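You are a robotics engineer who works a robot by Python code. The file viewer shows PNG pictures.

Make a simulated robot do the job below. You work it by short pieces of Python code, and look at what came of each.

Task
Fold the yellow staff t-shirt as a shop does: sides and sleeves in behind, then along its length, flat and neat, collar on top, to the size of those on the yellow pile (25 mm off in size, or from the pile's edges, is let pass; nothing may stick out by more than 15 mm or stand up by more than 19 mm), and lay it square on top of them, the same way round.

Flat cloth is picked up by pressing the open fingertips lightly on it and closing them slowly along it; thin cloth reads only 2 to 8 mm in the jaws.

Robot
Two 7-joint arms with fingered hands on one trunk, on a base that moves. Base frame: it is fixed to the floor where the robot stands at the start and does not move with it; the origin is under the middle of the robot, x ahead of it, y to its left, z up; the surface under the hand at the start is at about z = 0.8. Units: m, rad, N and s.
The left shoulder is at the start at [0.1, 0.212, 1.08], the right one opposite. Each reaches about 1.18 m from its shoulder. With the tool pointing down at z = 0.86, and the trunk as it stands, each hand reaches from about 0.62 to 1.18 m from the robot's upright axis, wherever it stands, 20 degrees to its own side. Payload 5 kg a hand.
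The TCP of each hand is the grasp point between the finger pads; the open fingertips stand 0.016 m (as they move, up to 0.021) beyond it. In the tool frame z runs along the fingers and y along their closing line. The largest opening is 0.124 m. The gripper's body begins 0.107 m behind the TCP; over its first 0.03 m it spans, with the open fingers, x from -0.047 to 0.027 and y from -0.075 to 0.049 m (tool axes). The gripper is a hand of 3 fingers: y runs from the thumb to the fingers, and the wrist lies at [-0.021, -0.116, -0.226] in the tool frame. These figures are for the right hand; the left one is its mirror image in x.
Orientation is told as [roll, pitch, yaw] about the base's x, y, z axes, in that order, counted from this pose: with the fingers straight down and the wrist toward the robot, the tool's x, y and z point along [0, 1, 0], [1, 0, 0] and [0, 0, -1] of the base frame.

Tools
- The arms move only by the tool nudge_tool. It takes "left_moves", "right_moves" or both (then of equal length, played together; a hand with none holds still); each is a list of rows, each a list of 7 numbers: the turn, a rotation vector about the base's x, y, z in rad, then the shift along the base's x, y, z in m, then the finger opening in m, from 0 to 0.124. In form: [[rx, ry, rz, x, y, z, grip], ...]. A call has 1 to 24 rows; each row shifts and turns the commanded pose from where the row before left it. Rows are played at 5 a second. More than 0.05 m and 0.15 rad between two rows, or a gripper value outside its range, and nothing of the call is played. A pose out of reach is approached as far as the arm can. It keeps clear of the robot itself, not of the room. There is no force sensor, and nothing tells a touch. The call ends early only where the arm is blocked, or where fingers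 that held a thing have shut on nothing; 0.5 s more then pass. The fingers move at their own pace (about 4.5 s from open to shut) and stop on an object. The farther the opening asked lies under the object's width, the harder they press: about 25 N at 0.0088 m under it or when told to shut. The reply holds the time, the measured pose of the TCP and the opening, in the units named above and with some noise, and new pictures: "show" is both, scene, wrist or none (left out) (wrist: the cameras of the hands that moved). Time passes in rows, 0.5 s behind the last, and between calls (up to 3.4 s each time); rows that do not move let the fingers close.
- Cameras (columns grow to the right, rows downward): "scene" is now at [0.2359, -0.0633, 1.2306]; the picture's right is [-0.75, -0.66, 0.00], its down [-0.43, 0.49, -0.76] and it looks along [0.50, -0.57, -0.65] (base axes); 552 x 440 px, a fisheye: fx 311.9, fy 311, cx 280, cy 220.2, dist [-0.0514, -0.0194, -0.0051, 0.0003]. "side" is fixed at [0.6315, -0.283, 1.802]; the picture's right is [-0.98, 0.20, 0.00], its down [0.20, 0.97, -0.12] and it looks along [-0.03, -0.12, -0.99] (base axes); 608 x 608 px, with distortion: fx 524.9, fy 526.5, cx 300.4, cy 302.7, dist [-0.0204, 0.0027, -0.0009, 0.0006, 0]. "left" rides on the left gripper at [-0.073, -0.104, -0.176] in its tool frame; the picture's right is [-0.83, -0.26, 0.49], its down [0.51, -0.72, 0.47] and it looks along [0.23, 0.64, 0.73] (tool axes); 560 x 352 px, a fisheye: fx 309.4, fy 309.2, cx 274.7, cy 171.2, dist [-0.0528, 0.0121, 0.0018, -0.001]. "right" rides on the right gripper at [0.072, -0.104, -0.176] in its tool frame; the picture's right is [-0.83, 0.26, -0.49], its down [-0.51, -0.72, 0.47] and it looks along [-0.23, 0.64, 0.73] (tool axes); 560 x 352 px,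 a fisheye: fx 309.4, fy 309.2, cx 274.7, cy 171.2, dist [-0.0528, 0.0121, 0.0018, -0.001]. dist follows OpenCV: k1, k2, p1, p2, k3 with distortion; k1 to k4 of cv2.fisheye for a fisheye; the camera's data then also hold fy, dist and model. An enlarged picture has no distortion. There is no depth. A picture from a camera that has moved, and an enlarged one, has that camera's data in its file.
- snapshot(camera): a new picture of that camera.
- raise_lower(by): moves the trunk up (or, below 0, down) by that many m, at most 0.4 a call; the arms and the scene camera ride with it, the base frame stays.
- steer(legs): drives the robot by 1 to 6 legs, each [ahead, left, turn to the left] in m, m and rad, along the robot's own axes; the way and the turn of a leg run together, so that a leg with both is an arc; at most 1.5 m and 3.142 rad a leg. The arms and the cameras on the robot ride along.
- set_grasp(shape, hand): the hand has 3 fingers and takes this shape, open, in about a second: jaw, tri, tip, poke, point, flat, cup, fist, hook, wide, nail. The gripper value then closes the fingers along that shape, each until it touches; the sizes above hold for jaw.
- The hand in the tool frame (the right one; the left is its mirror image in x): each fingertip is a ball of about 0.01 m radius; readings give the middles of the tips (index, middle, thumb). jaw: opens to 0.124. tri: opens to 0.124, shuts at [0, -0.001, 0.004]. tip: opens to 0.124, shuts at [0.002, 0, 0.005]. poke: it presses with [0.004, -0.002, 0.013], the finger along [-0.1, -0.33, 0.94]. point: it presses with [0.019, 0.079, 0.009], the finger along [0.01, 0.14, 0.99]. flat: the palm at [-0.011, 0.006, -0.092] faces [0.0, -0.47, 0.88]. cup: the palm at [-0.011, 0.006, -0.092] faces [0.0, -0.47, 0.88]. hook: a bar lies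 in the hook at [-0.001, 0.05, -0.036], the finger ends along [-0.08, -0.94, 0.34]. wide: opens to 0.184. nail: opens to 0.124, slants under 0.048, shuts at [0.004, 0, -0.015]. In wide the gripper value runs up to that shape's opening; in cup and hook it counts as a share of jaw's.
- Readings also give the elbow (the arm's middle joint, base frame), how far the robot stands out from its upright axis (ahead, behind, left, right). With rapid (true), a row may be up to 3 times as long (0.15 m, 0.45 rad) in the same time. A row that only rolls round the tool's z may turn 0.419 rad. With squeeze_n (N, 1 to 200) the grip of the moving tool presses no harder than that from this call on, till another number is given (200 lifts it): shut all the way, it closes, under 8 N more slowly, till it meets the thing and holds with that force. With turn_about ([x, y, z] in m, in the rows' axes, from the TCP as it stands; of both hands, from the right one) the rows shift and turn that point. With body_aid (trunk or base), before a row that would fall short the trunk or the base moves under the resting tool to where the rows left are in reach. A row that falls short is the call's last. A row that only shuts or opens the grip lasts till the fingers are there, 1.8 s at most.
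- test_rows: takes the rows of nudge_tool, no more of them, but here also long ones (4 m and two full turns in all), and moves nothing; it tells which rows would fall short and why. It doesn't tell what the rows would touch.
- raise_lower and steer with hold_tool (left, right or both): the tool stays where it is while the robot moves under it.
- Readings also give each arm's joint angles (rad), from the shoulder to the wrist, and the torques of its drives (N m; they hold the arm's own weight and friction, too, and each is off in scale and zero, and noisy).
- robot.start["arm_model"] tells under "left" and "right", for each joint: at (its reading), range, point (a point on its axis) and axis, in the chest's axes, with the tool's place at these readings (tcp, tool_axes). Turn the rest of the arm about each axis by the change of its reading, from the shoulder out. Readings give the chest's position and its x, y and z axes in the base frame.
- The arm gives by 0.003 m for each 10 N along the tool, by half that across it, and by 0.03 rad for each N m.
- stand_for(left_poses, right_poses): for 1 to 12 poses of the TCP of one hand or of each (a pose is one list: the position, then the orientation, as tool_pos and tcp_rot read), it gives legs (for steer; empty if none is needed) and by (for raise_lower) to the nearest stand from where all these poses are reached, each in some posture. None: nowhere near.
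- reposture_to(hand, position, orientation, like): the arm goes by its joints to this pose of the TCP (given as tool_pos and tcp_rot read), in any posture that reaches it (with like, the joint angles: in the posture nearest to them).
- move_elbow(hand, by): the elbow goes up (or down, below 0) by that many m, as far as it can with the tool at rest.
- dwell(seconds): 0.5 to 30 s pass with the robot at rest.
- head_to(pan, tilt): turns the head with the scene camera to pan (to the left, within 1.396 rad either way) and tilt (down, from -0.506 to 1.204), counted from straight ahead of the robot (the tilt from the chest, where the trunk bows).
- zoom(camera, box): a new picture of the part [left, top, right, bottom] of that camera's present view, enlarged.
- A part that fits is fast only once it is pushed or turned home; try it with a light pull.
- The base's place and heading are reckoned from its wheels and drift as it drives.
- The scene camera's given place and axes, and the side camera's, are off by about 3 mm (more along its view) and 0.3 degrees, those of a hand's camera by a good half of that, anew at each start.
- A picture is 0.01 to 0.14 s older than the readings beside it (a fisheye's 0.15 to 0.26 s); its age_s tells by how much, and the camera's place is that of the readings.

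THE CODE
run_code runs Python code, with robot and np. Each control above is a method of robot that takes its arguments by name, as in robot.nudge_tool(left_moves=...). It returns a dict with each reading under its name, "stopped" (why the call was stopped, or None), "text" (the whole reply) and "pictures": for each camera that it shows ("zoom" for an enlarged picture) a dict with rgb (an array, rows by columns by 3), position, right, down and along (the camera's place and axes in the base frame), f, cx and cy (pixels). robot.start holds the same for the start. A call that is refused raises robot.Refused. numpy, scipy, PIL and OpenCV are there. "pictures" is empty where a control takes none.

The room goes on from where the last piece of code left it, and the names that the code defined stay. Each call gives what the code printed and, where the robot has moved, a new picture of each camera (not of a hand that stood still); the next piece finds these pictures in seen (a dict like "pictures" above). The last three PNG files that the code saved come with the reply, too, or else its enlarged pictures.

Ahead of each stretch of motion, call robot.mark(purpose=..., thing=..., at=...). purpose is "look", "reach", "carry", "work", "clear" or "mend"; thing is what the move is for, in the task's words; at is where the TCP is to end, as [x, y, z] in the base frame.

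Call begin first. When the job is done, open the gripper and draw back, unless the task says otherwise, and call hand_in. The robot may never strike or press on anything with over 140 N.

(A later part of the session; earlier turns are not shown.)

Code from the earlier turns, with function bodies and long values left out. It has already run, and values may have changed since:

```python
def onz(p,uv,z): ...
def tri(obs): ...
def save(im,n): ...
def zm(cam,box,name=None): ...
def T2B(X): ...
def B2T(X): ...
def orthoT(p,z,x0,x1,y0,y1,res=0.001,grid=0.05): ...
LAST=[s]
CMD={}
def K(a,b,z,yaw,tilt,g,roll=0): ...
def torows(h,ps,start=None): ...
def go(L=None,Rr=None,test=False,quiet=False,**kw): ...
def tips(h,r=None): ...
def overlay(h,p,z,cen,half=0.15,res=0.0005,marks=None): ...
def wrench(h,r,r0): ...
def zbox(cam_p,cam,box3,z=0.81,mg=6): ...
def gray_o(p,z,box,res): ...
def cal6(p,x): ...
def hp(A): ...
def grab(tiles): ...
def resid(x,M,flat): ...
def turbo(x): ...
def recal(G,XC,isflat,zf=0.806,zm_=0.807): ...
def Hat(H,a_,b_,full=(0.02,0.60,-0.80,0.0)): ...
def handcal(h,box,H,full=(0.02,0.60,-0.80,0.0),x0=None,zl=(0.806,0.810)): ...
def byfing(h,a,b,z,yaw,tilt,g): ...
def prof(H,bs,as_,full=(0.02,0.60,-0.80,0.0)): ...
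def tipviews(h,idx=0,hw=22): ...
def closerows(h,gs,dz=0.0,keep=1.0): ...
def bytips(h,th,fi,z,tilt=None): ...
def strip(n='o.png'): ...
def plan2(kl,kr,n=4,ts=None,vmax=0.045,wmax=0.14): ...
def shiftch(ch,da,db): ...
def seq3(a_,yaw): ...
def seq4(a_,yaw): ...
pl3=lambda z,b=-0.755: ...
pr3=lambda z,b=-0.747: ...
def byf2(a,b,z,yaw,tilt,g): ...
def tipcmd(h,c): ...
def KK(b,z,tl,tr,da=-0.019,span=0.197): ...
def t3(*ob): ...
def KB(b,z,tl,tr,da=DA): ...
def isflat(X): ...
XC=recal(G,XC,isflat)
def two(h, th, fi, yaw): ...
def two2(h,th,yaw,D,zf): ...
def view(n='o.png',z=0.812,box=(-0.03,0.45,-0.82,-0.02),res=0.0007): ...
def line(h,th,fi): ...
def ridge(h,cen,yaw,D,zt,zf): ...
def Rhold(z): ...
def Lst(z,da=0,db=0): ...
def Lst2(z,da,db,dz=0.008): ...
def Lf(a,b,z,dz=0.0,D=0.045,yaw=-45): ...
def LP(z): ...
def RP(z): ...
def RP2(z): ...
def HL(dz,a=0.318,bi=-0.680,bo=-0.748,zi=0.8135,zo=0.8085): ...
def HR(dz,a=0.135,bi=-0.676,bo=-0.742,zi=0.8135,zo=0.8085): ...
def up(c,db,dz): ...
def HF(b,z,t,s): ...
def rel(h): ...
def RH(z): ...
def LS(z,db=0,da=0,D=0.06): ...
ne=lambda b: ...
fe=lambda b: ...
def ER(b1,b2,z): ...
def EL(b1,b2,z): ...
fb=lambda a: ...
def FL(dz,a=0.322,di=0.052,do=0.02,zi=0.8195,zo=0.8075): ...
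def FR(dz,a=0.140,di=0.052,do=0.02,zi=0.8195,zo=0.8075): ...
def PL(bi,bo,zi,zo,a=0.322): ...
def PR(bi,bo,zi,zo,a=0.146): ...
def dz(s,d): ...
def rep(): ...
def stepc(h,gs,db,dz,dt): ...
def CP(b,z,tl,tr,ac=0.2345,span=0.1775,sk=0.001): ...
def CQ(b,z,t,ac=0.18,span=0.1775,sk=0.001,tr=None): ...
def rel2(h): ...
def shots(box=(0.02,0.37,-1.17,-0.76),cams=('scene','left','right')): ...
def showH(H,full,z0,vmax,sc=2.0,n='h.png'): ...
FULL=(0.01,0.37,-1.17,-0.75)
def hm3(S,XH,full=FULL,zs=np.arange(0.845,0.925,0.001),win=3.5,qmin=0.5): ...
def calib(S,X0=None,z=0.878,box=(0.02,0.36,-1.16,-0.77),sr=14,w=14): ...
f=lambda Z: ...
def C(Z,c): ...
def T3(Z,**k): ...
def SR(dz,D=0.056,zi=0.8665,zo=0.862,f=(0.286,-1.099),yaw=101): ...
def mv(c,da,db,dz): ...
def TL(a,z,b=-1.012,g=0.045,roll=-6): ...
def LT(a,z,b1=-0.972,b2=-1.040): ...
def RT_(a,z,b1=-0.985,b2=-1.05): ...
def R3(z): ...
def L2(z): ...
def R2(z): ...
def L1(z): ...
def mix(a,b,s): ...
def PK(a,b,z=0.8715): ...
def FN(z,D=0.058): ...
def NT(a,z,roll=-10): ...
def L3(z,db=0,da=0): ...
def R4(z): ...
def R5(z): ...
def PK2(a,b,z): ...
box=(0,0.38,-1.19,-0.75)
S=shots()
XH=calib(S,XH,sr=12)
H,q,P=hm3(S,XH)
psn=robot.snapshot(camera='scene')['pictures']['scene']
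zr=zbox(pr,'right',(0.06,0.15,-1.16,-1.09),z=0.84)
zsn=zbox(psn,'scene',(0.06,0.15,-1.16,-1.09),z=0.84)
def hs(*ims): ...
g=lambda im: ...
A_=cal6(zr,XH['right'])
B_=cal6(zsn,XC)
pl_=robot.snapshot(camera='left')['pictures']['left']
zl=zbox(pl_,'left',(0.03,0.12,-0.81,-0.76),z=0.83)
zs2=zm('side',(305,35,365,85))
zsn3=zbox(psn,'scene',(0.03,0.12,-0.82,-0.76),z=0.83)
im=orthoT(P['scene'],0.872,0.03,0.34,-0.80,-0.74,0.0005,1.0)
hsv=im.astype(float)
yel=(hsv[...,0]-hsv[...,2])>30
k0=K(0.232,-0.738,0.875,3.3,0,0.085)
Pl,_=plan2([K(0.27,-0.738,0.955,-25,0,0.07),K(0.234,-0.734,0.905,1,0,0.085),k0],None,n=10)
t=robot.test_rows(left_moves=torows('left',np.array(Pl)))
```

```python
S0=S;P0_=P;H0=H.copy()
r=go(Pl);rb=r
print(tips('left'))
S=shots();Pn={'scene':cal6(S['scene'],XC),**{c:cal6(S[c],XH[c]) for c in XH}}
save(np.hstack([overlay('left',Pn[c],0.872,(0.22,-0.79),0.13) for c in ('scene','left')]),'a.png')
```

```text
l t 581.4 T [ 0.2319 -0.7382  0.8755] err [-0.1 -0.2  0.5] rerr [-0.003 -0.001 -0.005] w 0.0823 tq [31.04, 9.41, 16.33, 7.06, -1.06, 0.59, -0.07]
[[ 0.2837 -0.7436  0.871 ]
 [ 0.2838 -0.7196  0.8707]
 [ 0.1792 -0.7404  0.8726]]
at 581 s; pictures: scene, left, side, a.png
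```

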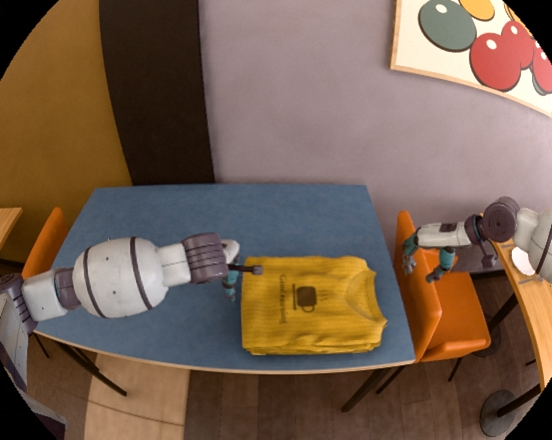

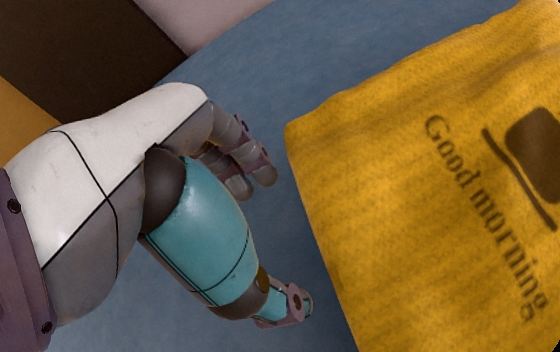

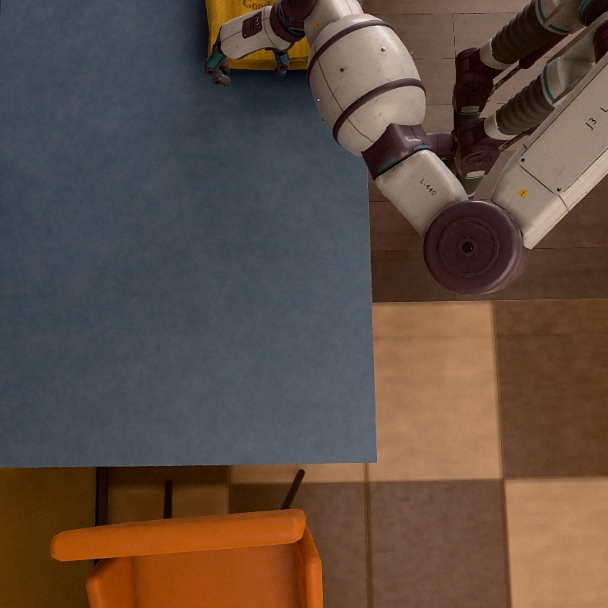

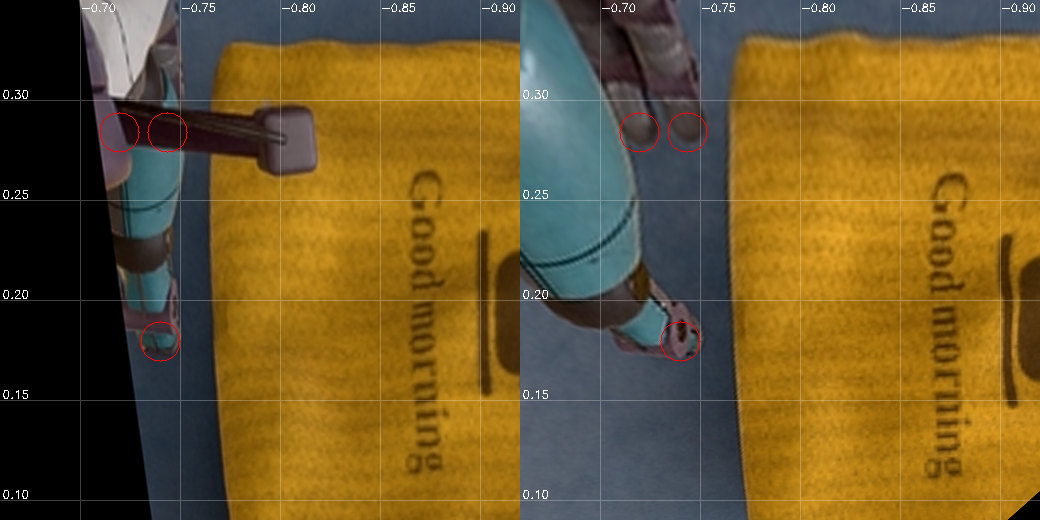

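```python
k1=K(0.232,-0.7605,0.874,5.0,0,0.085)
robot.mark(purpose="work",thing="yellow staff t-shirt: square the fold edge with the pile",at=list(T2B(k1[:3])))
c=CMD['left'].copy()
r=go([c+(k1-c)*s for s in (0.2,0.42,0.6,0.75,0.88,1)])
print(tips('left'),wrench('left',r,rb))
S=shots();Pn={'scene':cal6(S['scene'],XC),**{c:cal6(S[c],XH[c]) for c in XH}}
save(np.hstack([overlay('left',Pn[c],0.872,(0.22,-0.79),0.13) for c in ('scene','left')]),'a.png')
save(np.vstack([np.hstack([orthoT(PP[c],0.872,*box,0.0008) for c in ('scene','right')]) for PP in (P0_,Pn)]),'b.png')
```

```text
l t 583.0 T [ 0.2317 -0.76    0.8748] err [-0.3  0.5  0.8] rerr [-0.005 -0.    -0.004] w 0.0823 tq [30.55, 7.25, 16.83, 6.68, -1.06, 0.4, -0.04]
[[ 0.2837 -0.7639  0.8702]
 [ 0.283  -0.7399  0.8699]
 [ 0.1791 -0.7638  0.872 ]] [-0.4699  1.0029  0.6896]
at 583 s; pictures: scene, left, side, a.png, b.png
```

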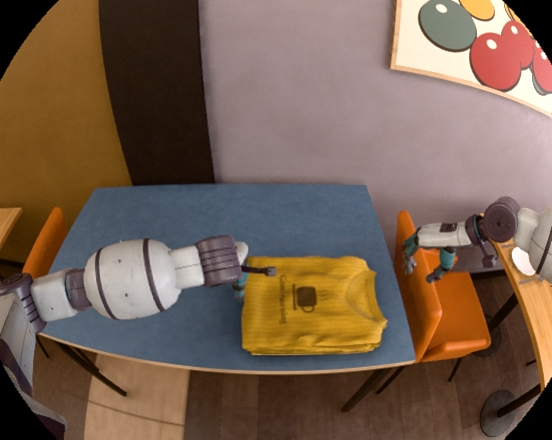

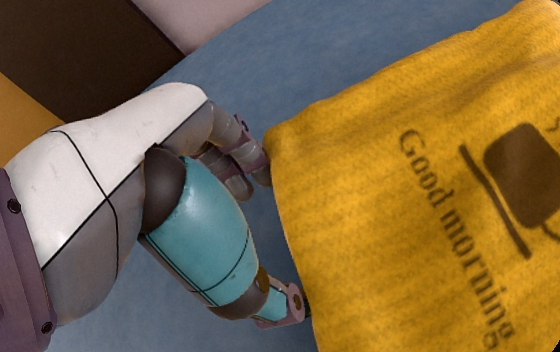

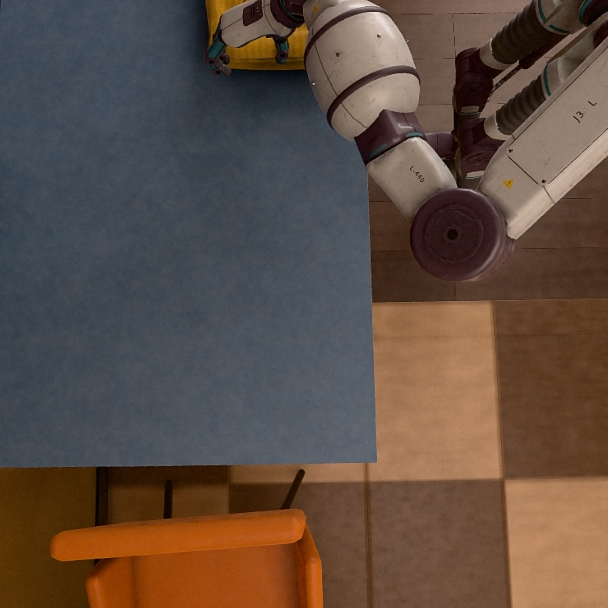

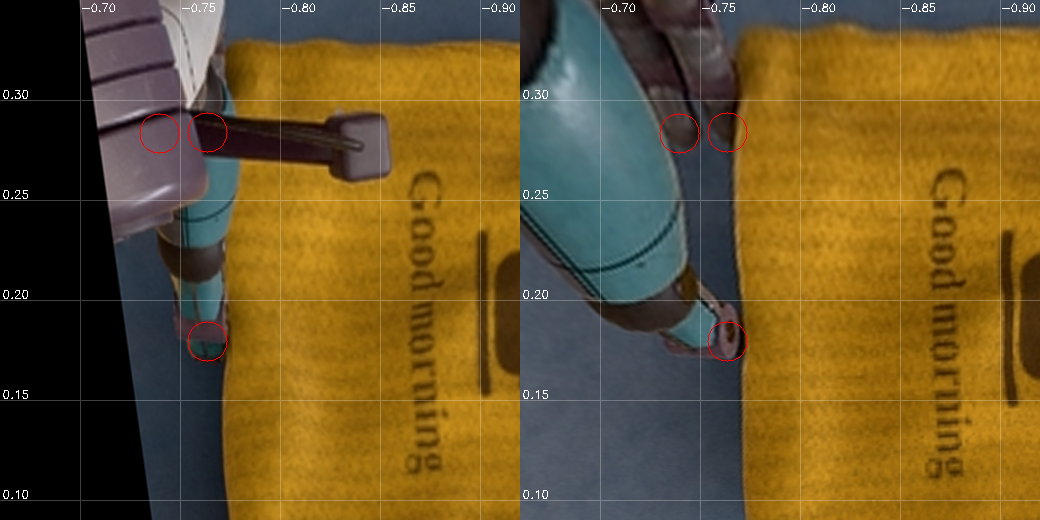

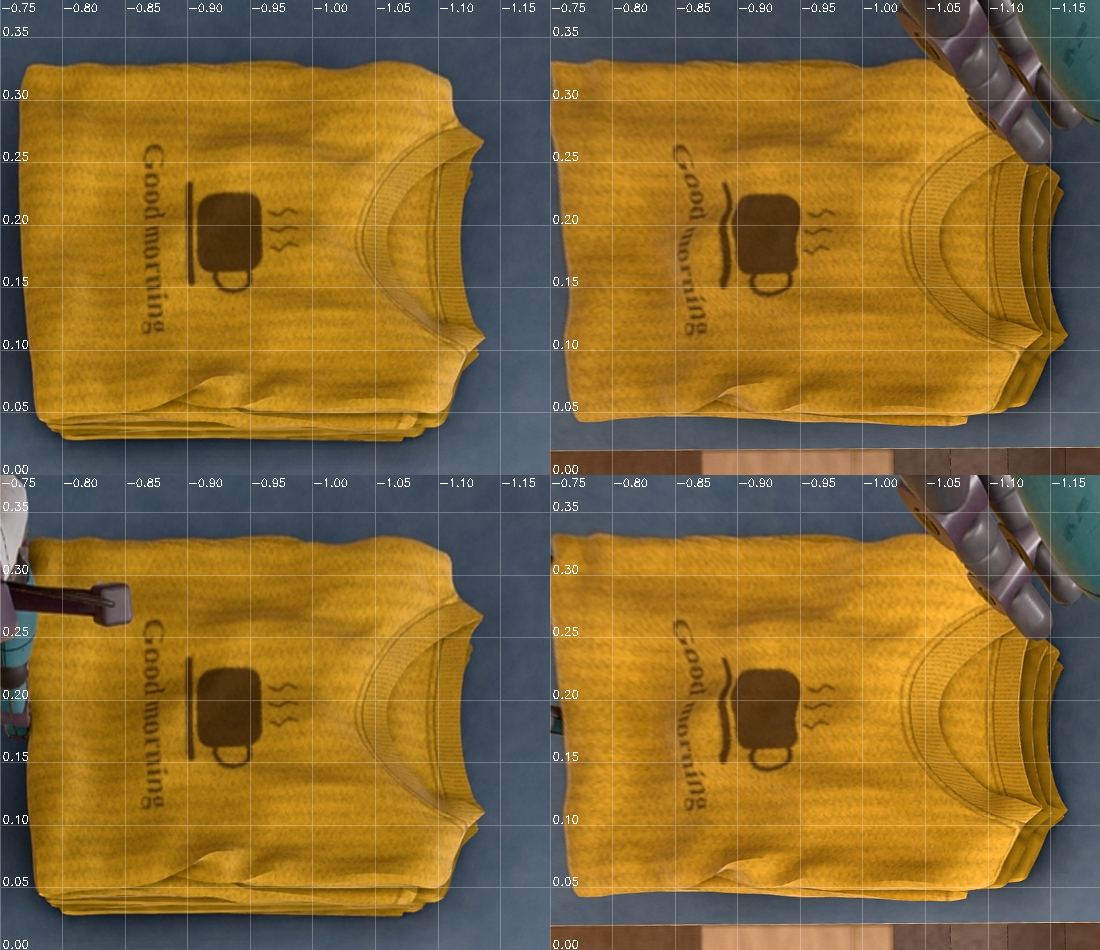

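```python
XH2=calib(S,XH,sr=12);H,q,P=hm3(S,XH2);showH(H,FULL,0.853,0.06)
```

```text
267 {'left': 170, 'right': 219} [ 0.0027 -0.0004 -0.0014 -0.0003 -0.0015 -0.0012 -0.0051 -0.0016  0.0025
  0.0041  0.0046 -0.0024] med res mm 0.18538942123409988
at 583 s; pictures: h.png
```

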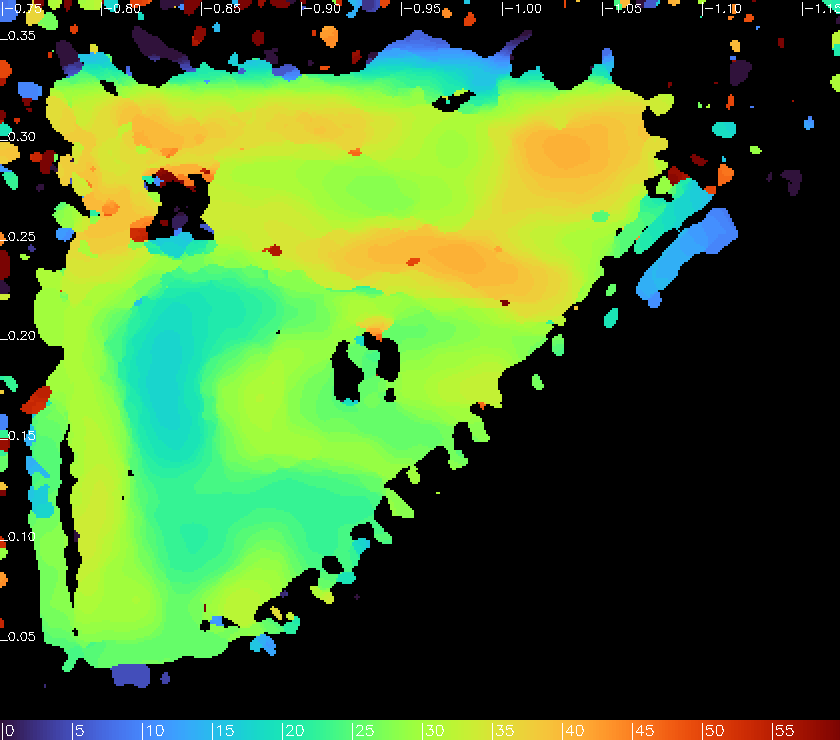

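```python
c=CMD['left'].copy()
r=go([mv(c,0,-0.002,0.0005),mv(c,0,-0.0042,0.001),mv(c,0,-0.0042,0.001)])
print(tips('left'),wrench('left',r,rb))
S=shots();Pn={'scene':cal6(S['scene'],XC),**{c_:cal6(S[c_],XH2[c_]) for c_ in XH}}
save(np.hstack([overlay('left',Pn[c_],0.872,(0.22,-0.79),0.13) for c_ in ('scene','left')]),'a.png')
save(np.vstack([np.hstack([orthoT(PP[c_],0.872,*box,0.0008) for c_ in ('scene','right')]) for PP in (P0_,Pn)]),'b.png')
H,q,P=hm3(S,XH2);showH(H,FULL,0.853,0.06)
```

```text
l t 583.9 T [ 0.2318 -0.7652  0.8758] err [-0.2 -0.5  0.8] rerr [-0.005 -0.    -0.004] w 0.0823 tq [31.42, 7.88, 16.31, 6.98, -1.06, 0.52, -0.08]
[[ 0.2838 -0.769   0.8712]
 [ 0.2831 -0.7451  0.8709]
 [ 0.1792 -0.769   0.873 ]] [-0.1756  0.7648 -0.0518]
at 584 s; pictures: scene, left, side, a.png, b.png, h.png
```

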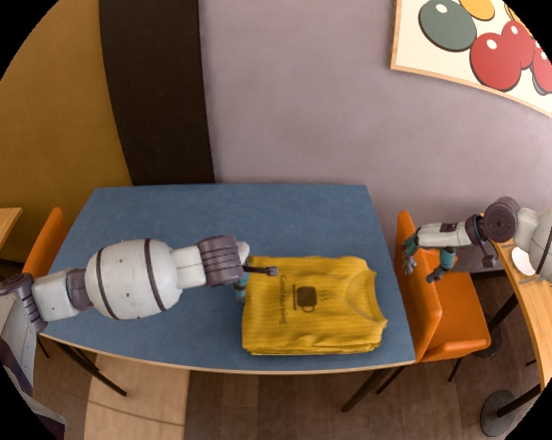

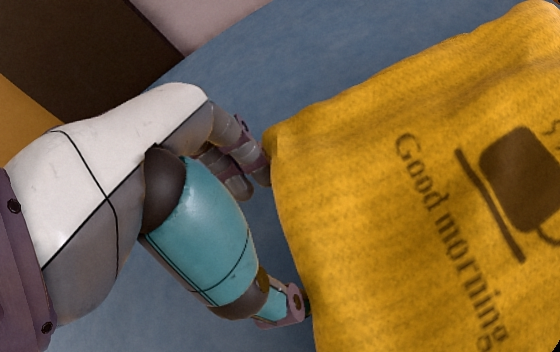

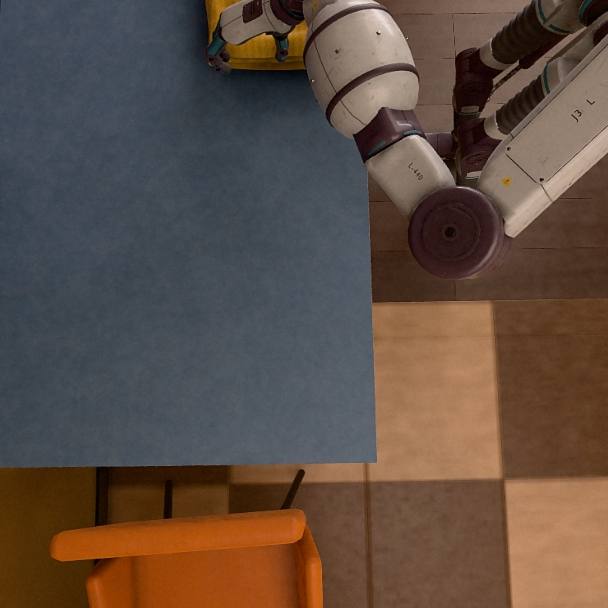

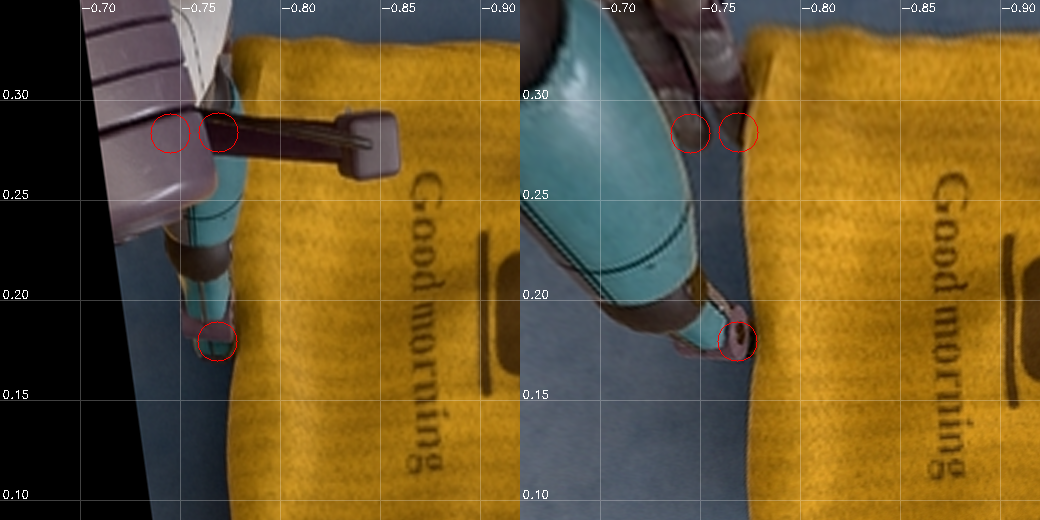

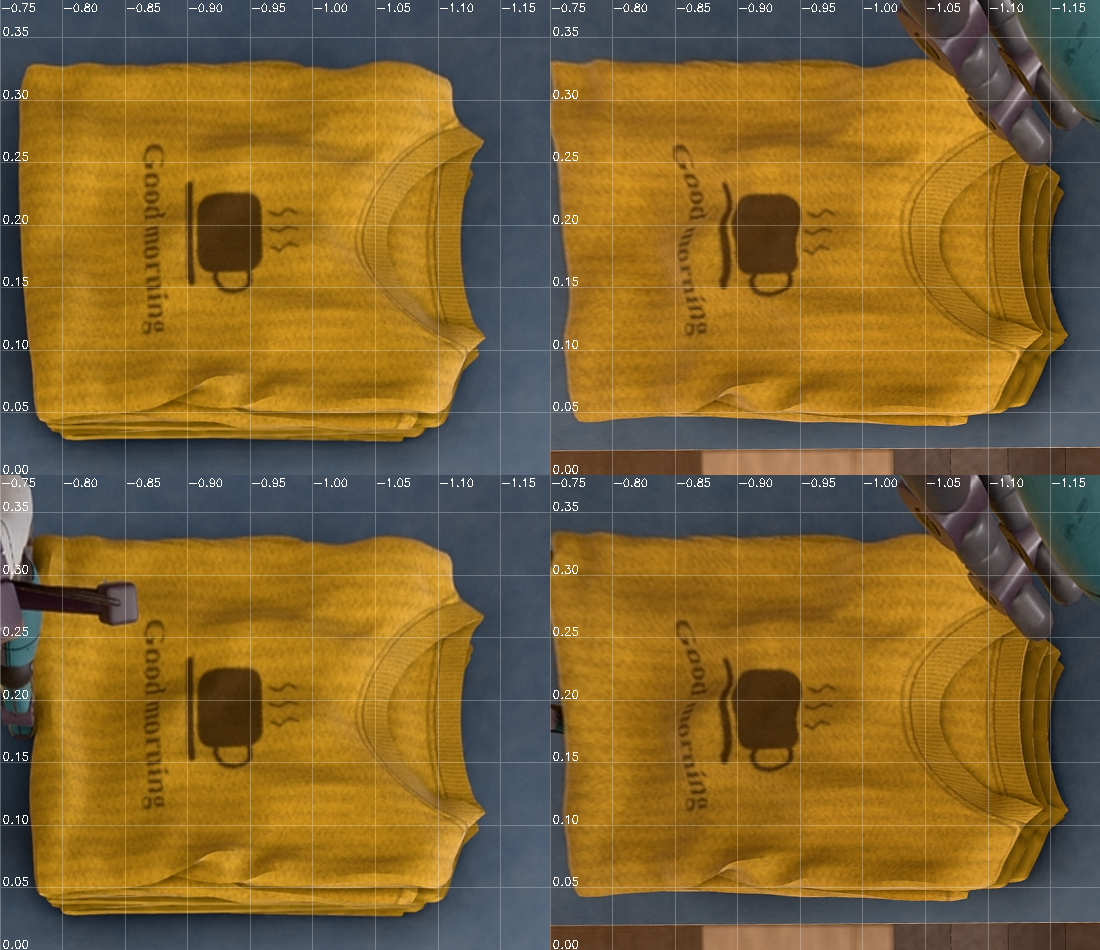

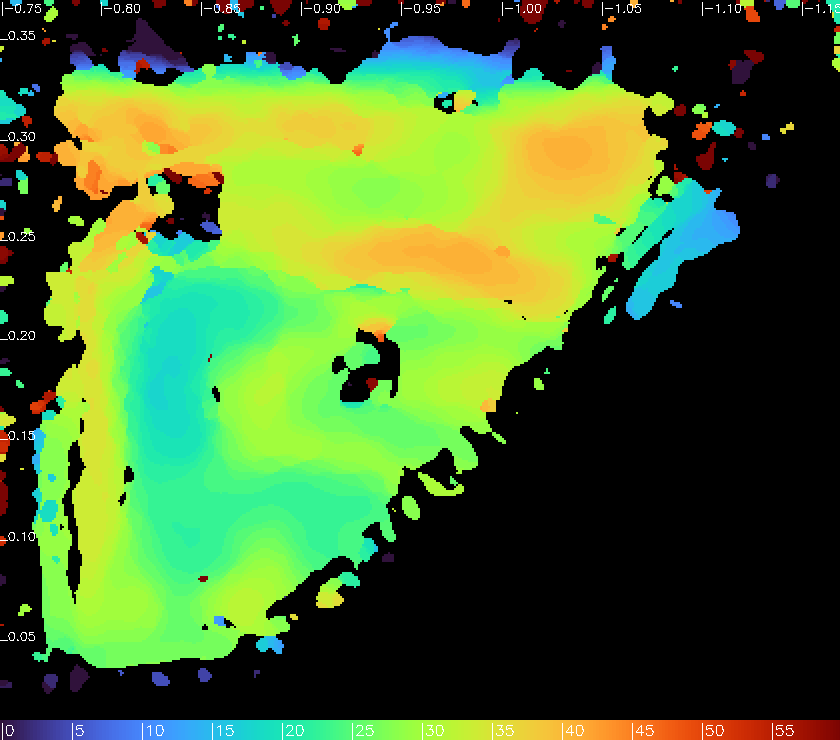

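```python
kv=K(0.25,-0.70,1.0,-30,0,0.124)
robot.mark(purpose="clear",thing="yellow staff t-shirt",at=list(T2B(kv[:3])))
c=CMD['left'].copy()
Pl,_=plan2([mv(c,0,0.022,0.001),K(0.235,-0.722,0.905,2,0,0.095),kv],None,n=10)
t=robot.test_rows(left_moves=torows('left',np.array(Pl)));print(t['text'])
r=go(Pl)
S=shots();XH=calib(S,XH2,sr=14);XH=calib(S,XH,sr=12);H,q,P=hm3(S,XH);showH(H,FULL,0.853,0.06);save(np.hstack([orthoT(P[c],0.872,*box,0.0008) for c in P]),'a.png')
im=orthoT(P['scene'],0.872,0.03,0.34,-0.80,-0.74,0.0005,1.0)
hsv=im.astype(float);yel=(hsv[...,0]-hsv[...,2])>30
for a_ in np.arange(0.05,0.32,0.02):
    i=int((0.34-a_)/0.0005);j=np.argmax(yel[i]);print(round(a_,2),round(-0.74-j*0.0005,4),end='; ')
```

```text
every row is in reach
left fingertips at the last pose, as now bent (base frame): [[0.672, -0.859, 0.995], [0.688, -0.841, 0.995], [0.598, -0.784, 0.997]]
l t 586.4 T [ 0.2499 -0.7003  1.0006] err [-0.1 -0.3  0.6] rerr [-0.003 -0.001  0.001] w 0.1225 tq [31.02, 9.26, 18.71, 3.07, -0.26, 1.19, -0.04]
312 {'left': 261, 'right': 267} [ 0.0028 -0.0002 -0.0011 -0.0017 -0.0005 -0.0013 -0.0047 -0.002   0.0023
  0.0045  0.0053 -0.0025] med res mm 0.25157159885741903
288 {'left': 250, 'right': 231} [ 0.0027 -0.0002 -0.0012 -0.0018 -0.0009 -0.0008 -0.0046 -0.0018  0.0022
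  0.004   0.0047 -0.0021] med res mm 0.2512599944307478
0.05 -0.7785; 0.07 -0.776; 0.09 -0.7745; 0.11 -0.772; 0.13 -0.77; 0.15 -0.769; 0.17 -0.7685; 0.19 -0.768; 0.21 -0.7675; 0.23 -0.7675; 0.25 -0.768; 0.27 -0.769; 0.29 -0.771; 0.31 -0.77;
at 586 s; pictures: scene, left, side, h.png, a.png
```

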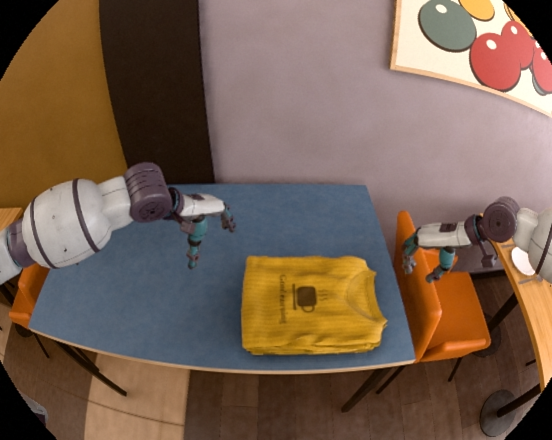

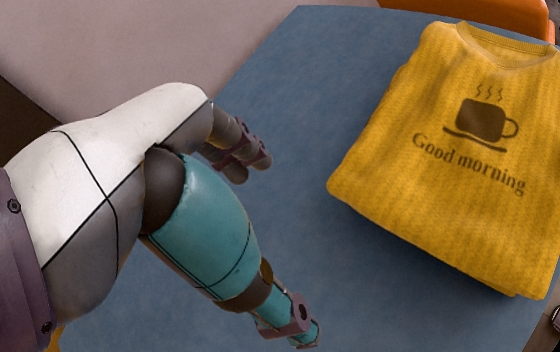

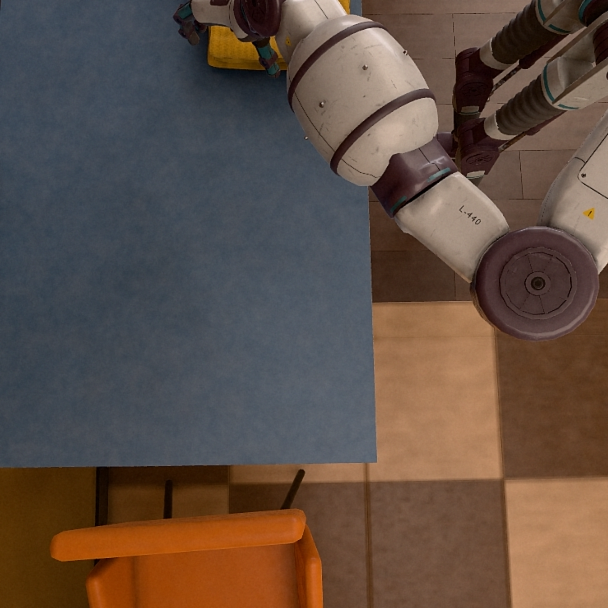

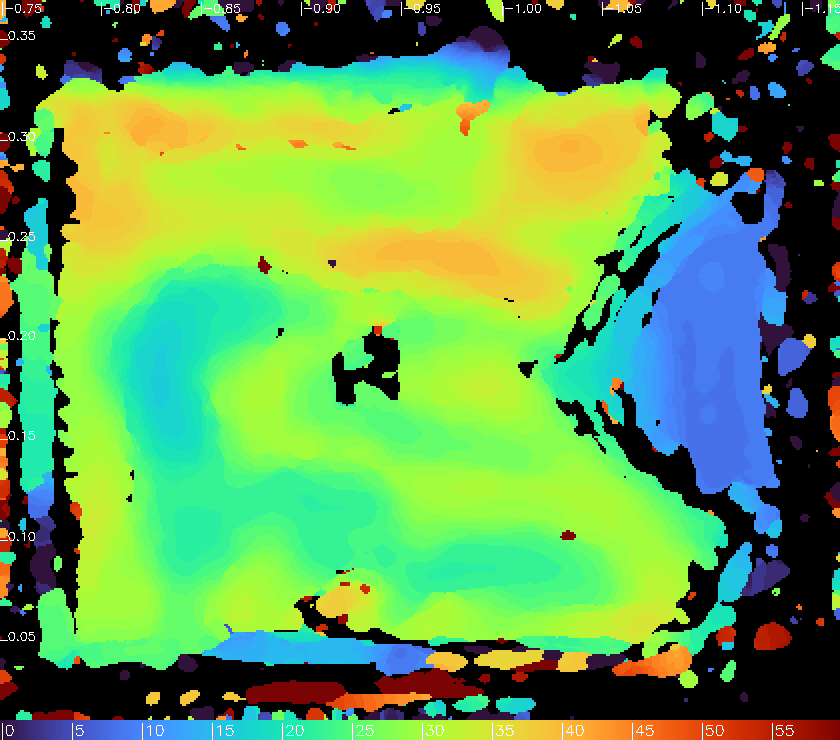

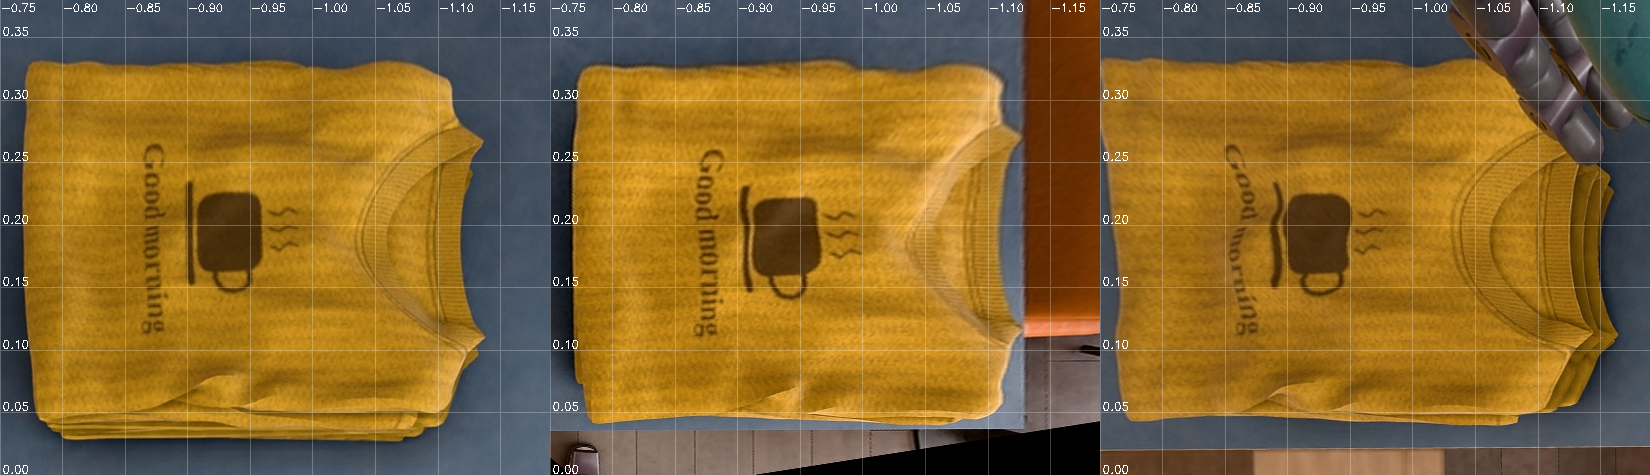

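```python
kl=K(0.17,-0.62,1.05,-25,0,0.124);kr=K(0.12,-1.25,1.05,40,0,0.124)
robot.mark(purpose="clear",thing="yellow staff t-shirt",at=list(T2B(kr[:3])))
Pl,Pr=plan2([kl],[kr],n=12)
t=robot.test_rows(left_moves=torows('left',np.array(Pl)),right_moves=torows('right',np.array(Pr)));print(t['text'])
if 'every row is in reach' in t['text']:
    r=go(Pl,Pr)
    zm('scene',(230,235,400,370),'a.png');zm('side',(190,0,380,110),'b.png')
```

```text
every row is in reach
left fingertips at the last pose, as now bent (base frame): [[0.627, -0.775, 1.046], [0.642, -0.754, 1.045], [0.517, -0.683, 1.048]]
right fingertips at the last pose, as now bent (base frame): [[0.427, -1.312, 1.045], [0.438, -1.333, 1.045], [0.381, -1.348, 1.046]]
l t 589.5 T [ 0.1698 -0.6207  1.0496] err [-0.2 -0.7 -0.4] rerr [-0.003 -0.004 -0.005] w 0.1225 tq [23.11, 11.15, 17.52, 1.57, -0.3, 1.06, -0.08]
r t 589.5 T [ 0.1197 -1.2485  1.0503] err [-0.3  1.5  0.3] rerr [ 0.001 -0.002  0.001] w 0.1158 tq [12.42, 10.3, 18.93, 2.46, 0.57, 1.51, -0.01]
at 590 s; pictures: scene, right, left, side, a.png, b.png
```

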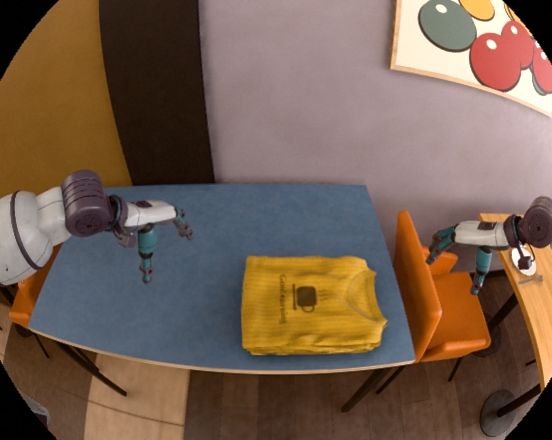

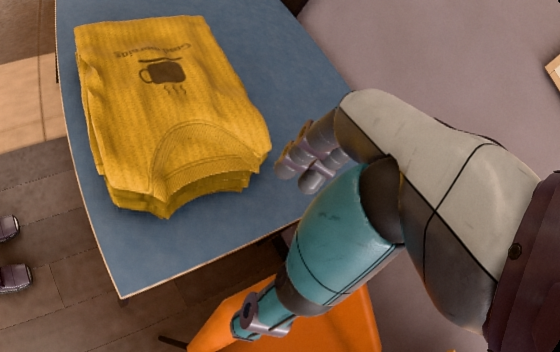

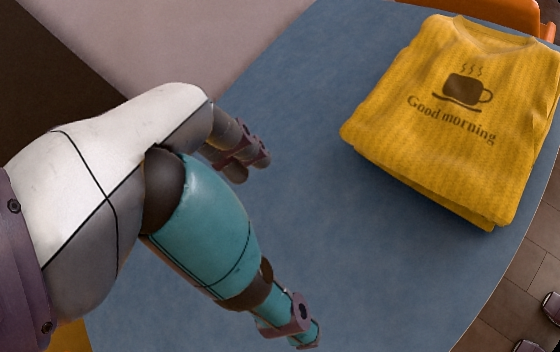

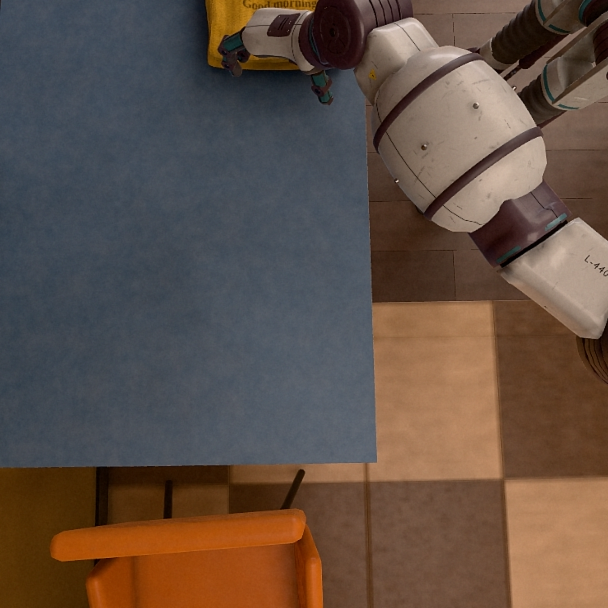

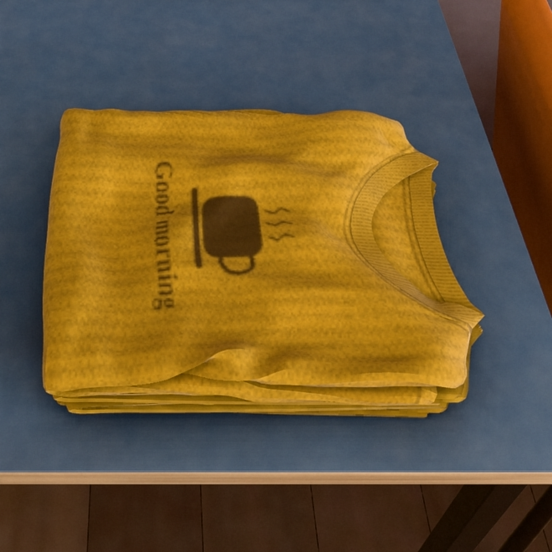

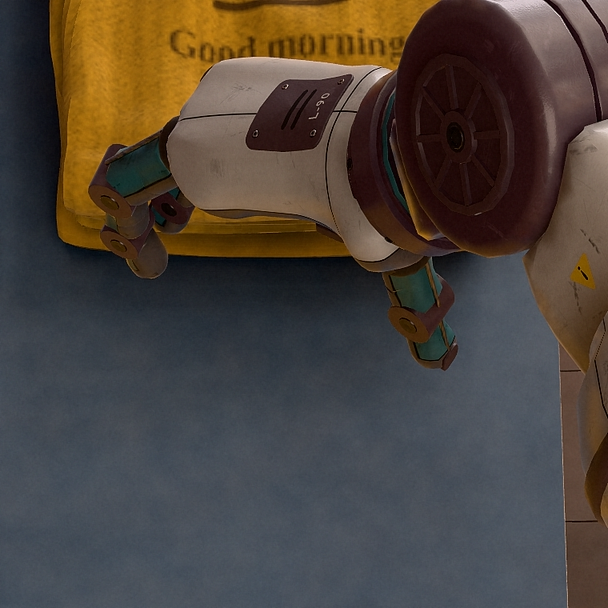

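Request:
hand_in()

```text
Handed in.
```

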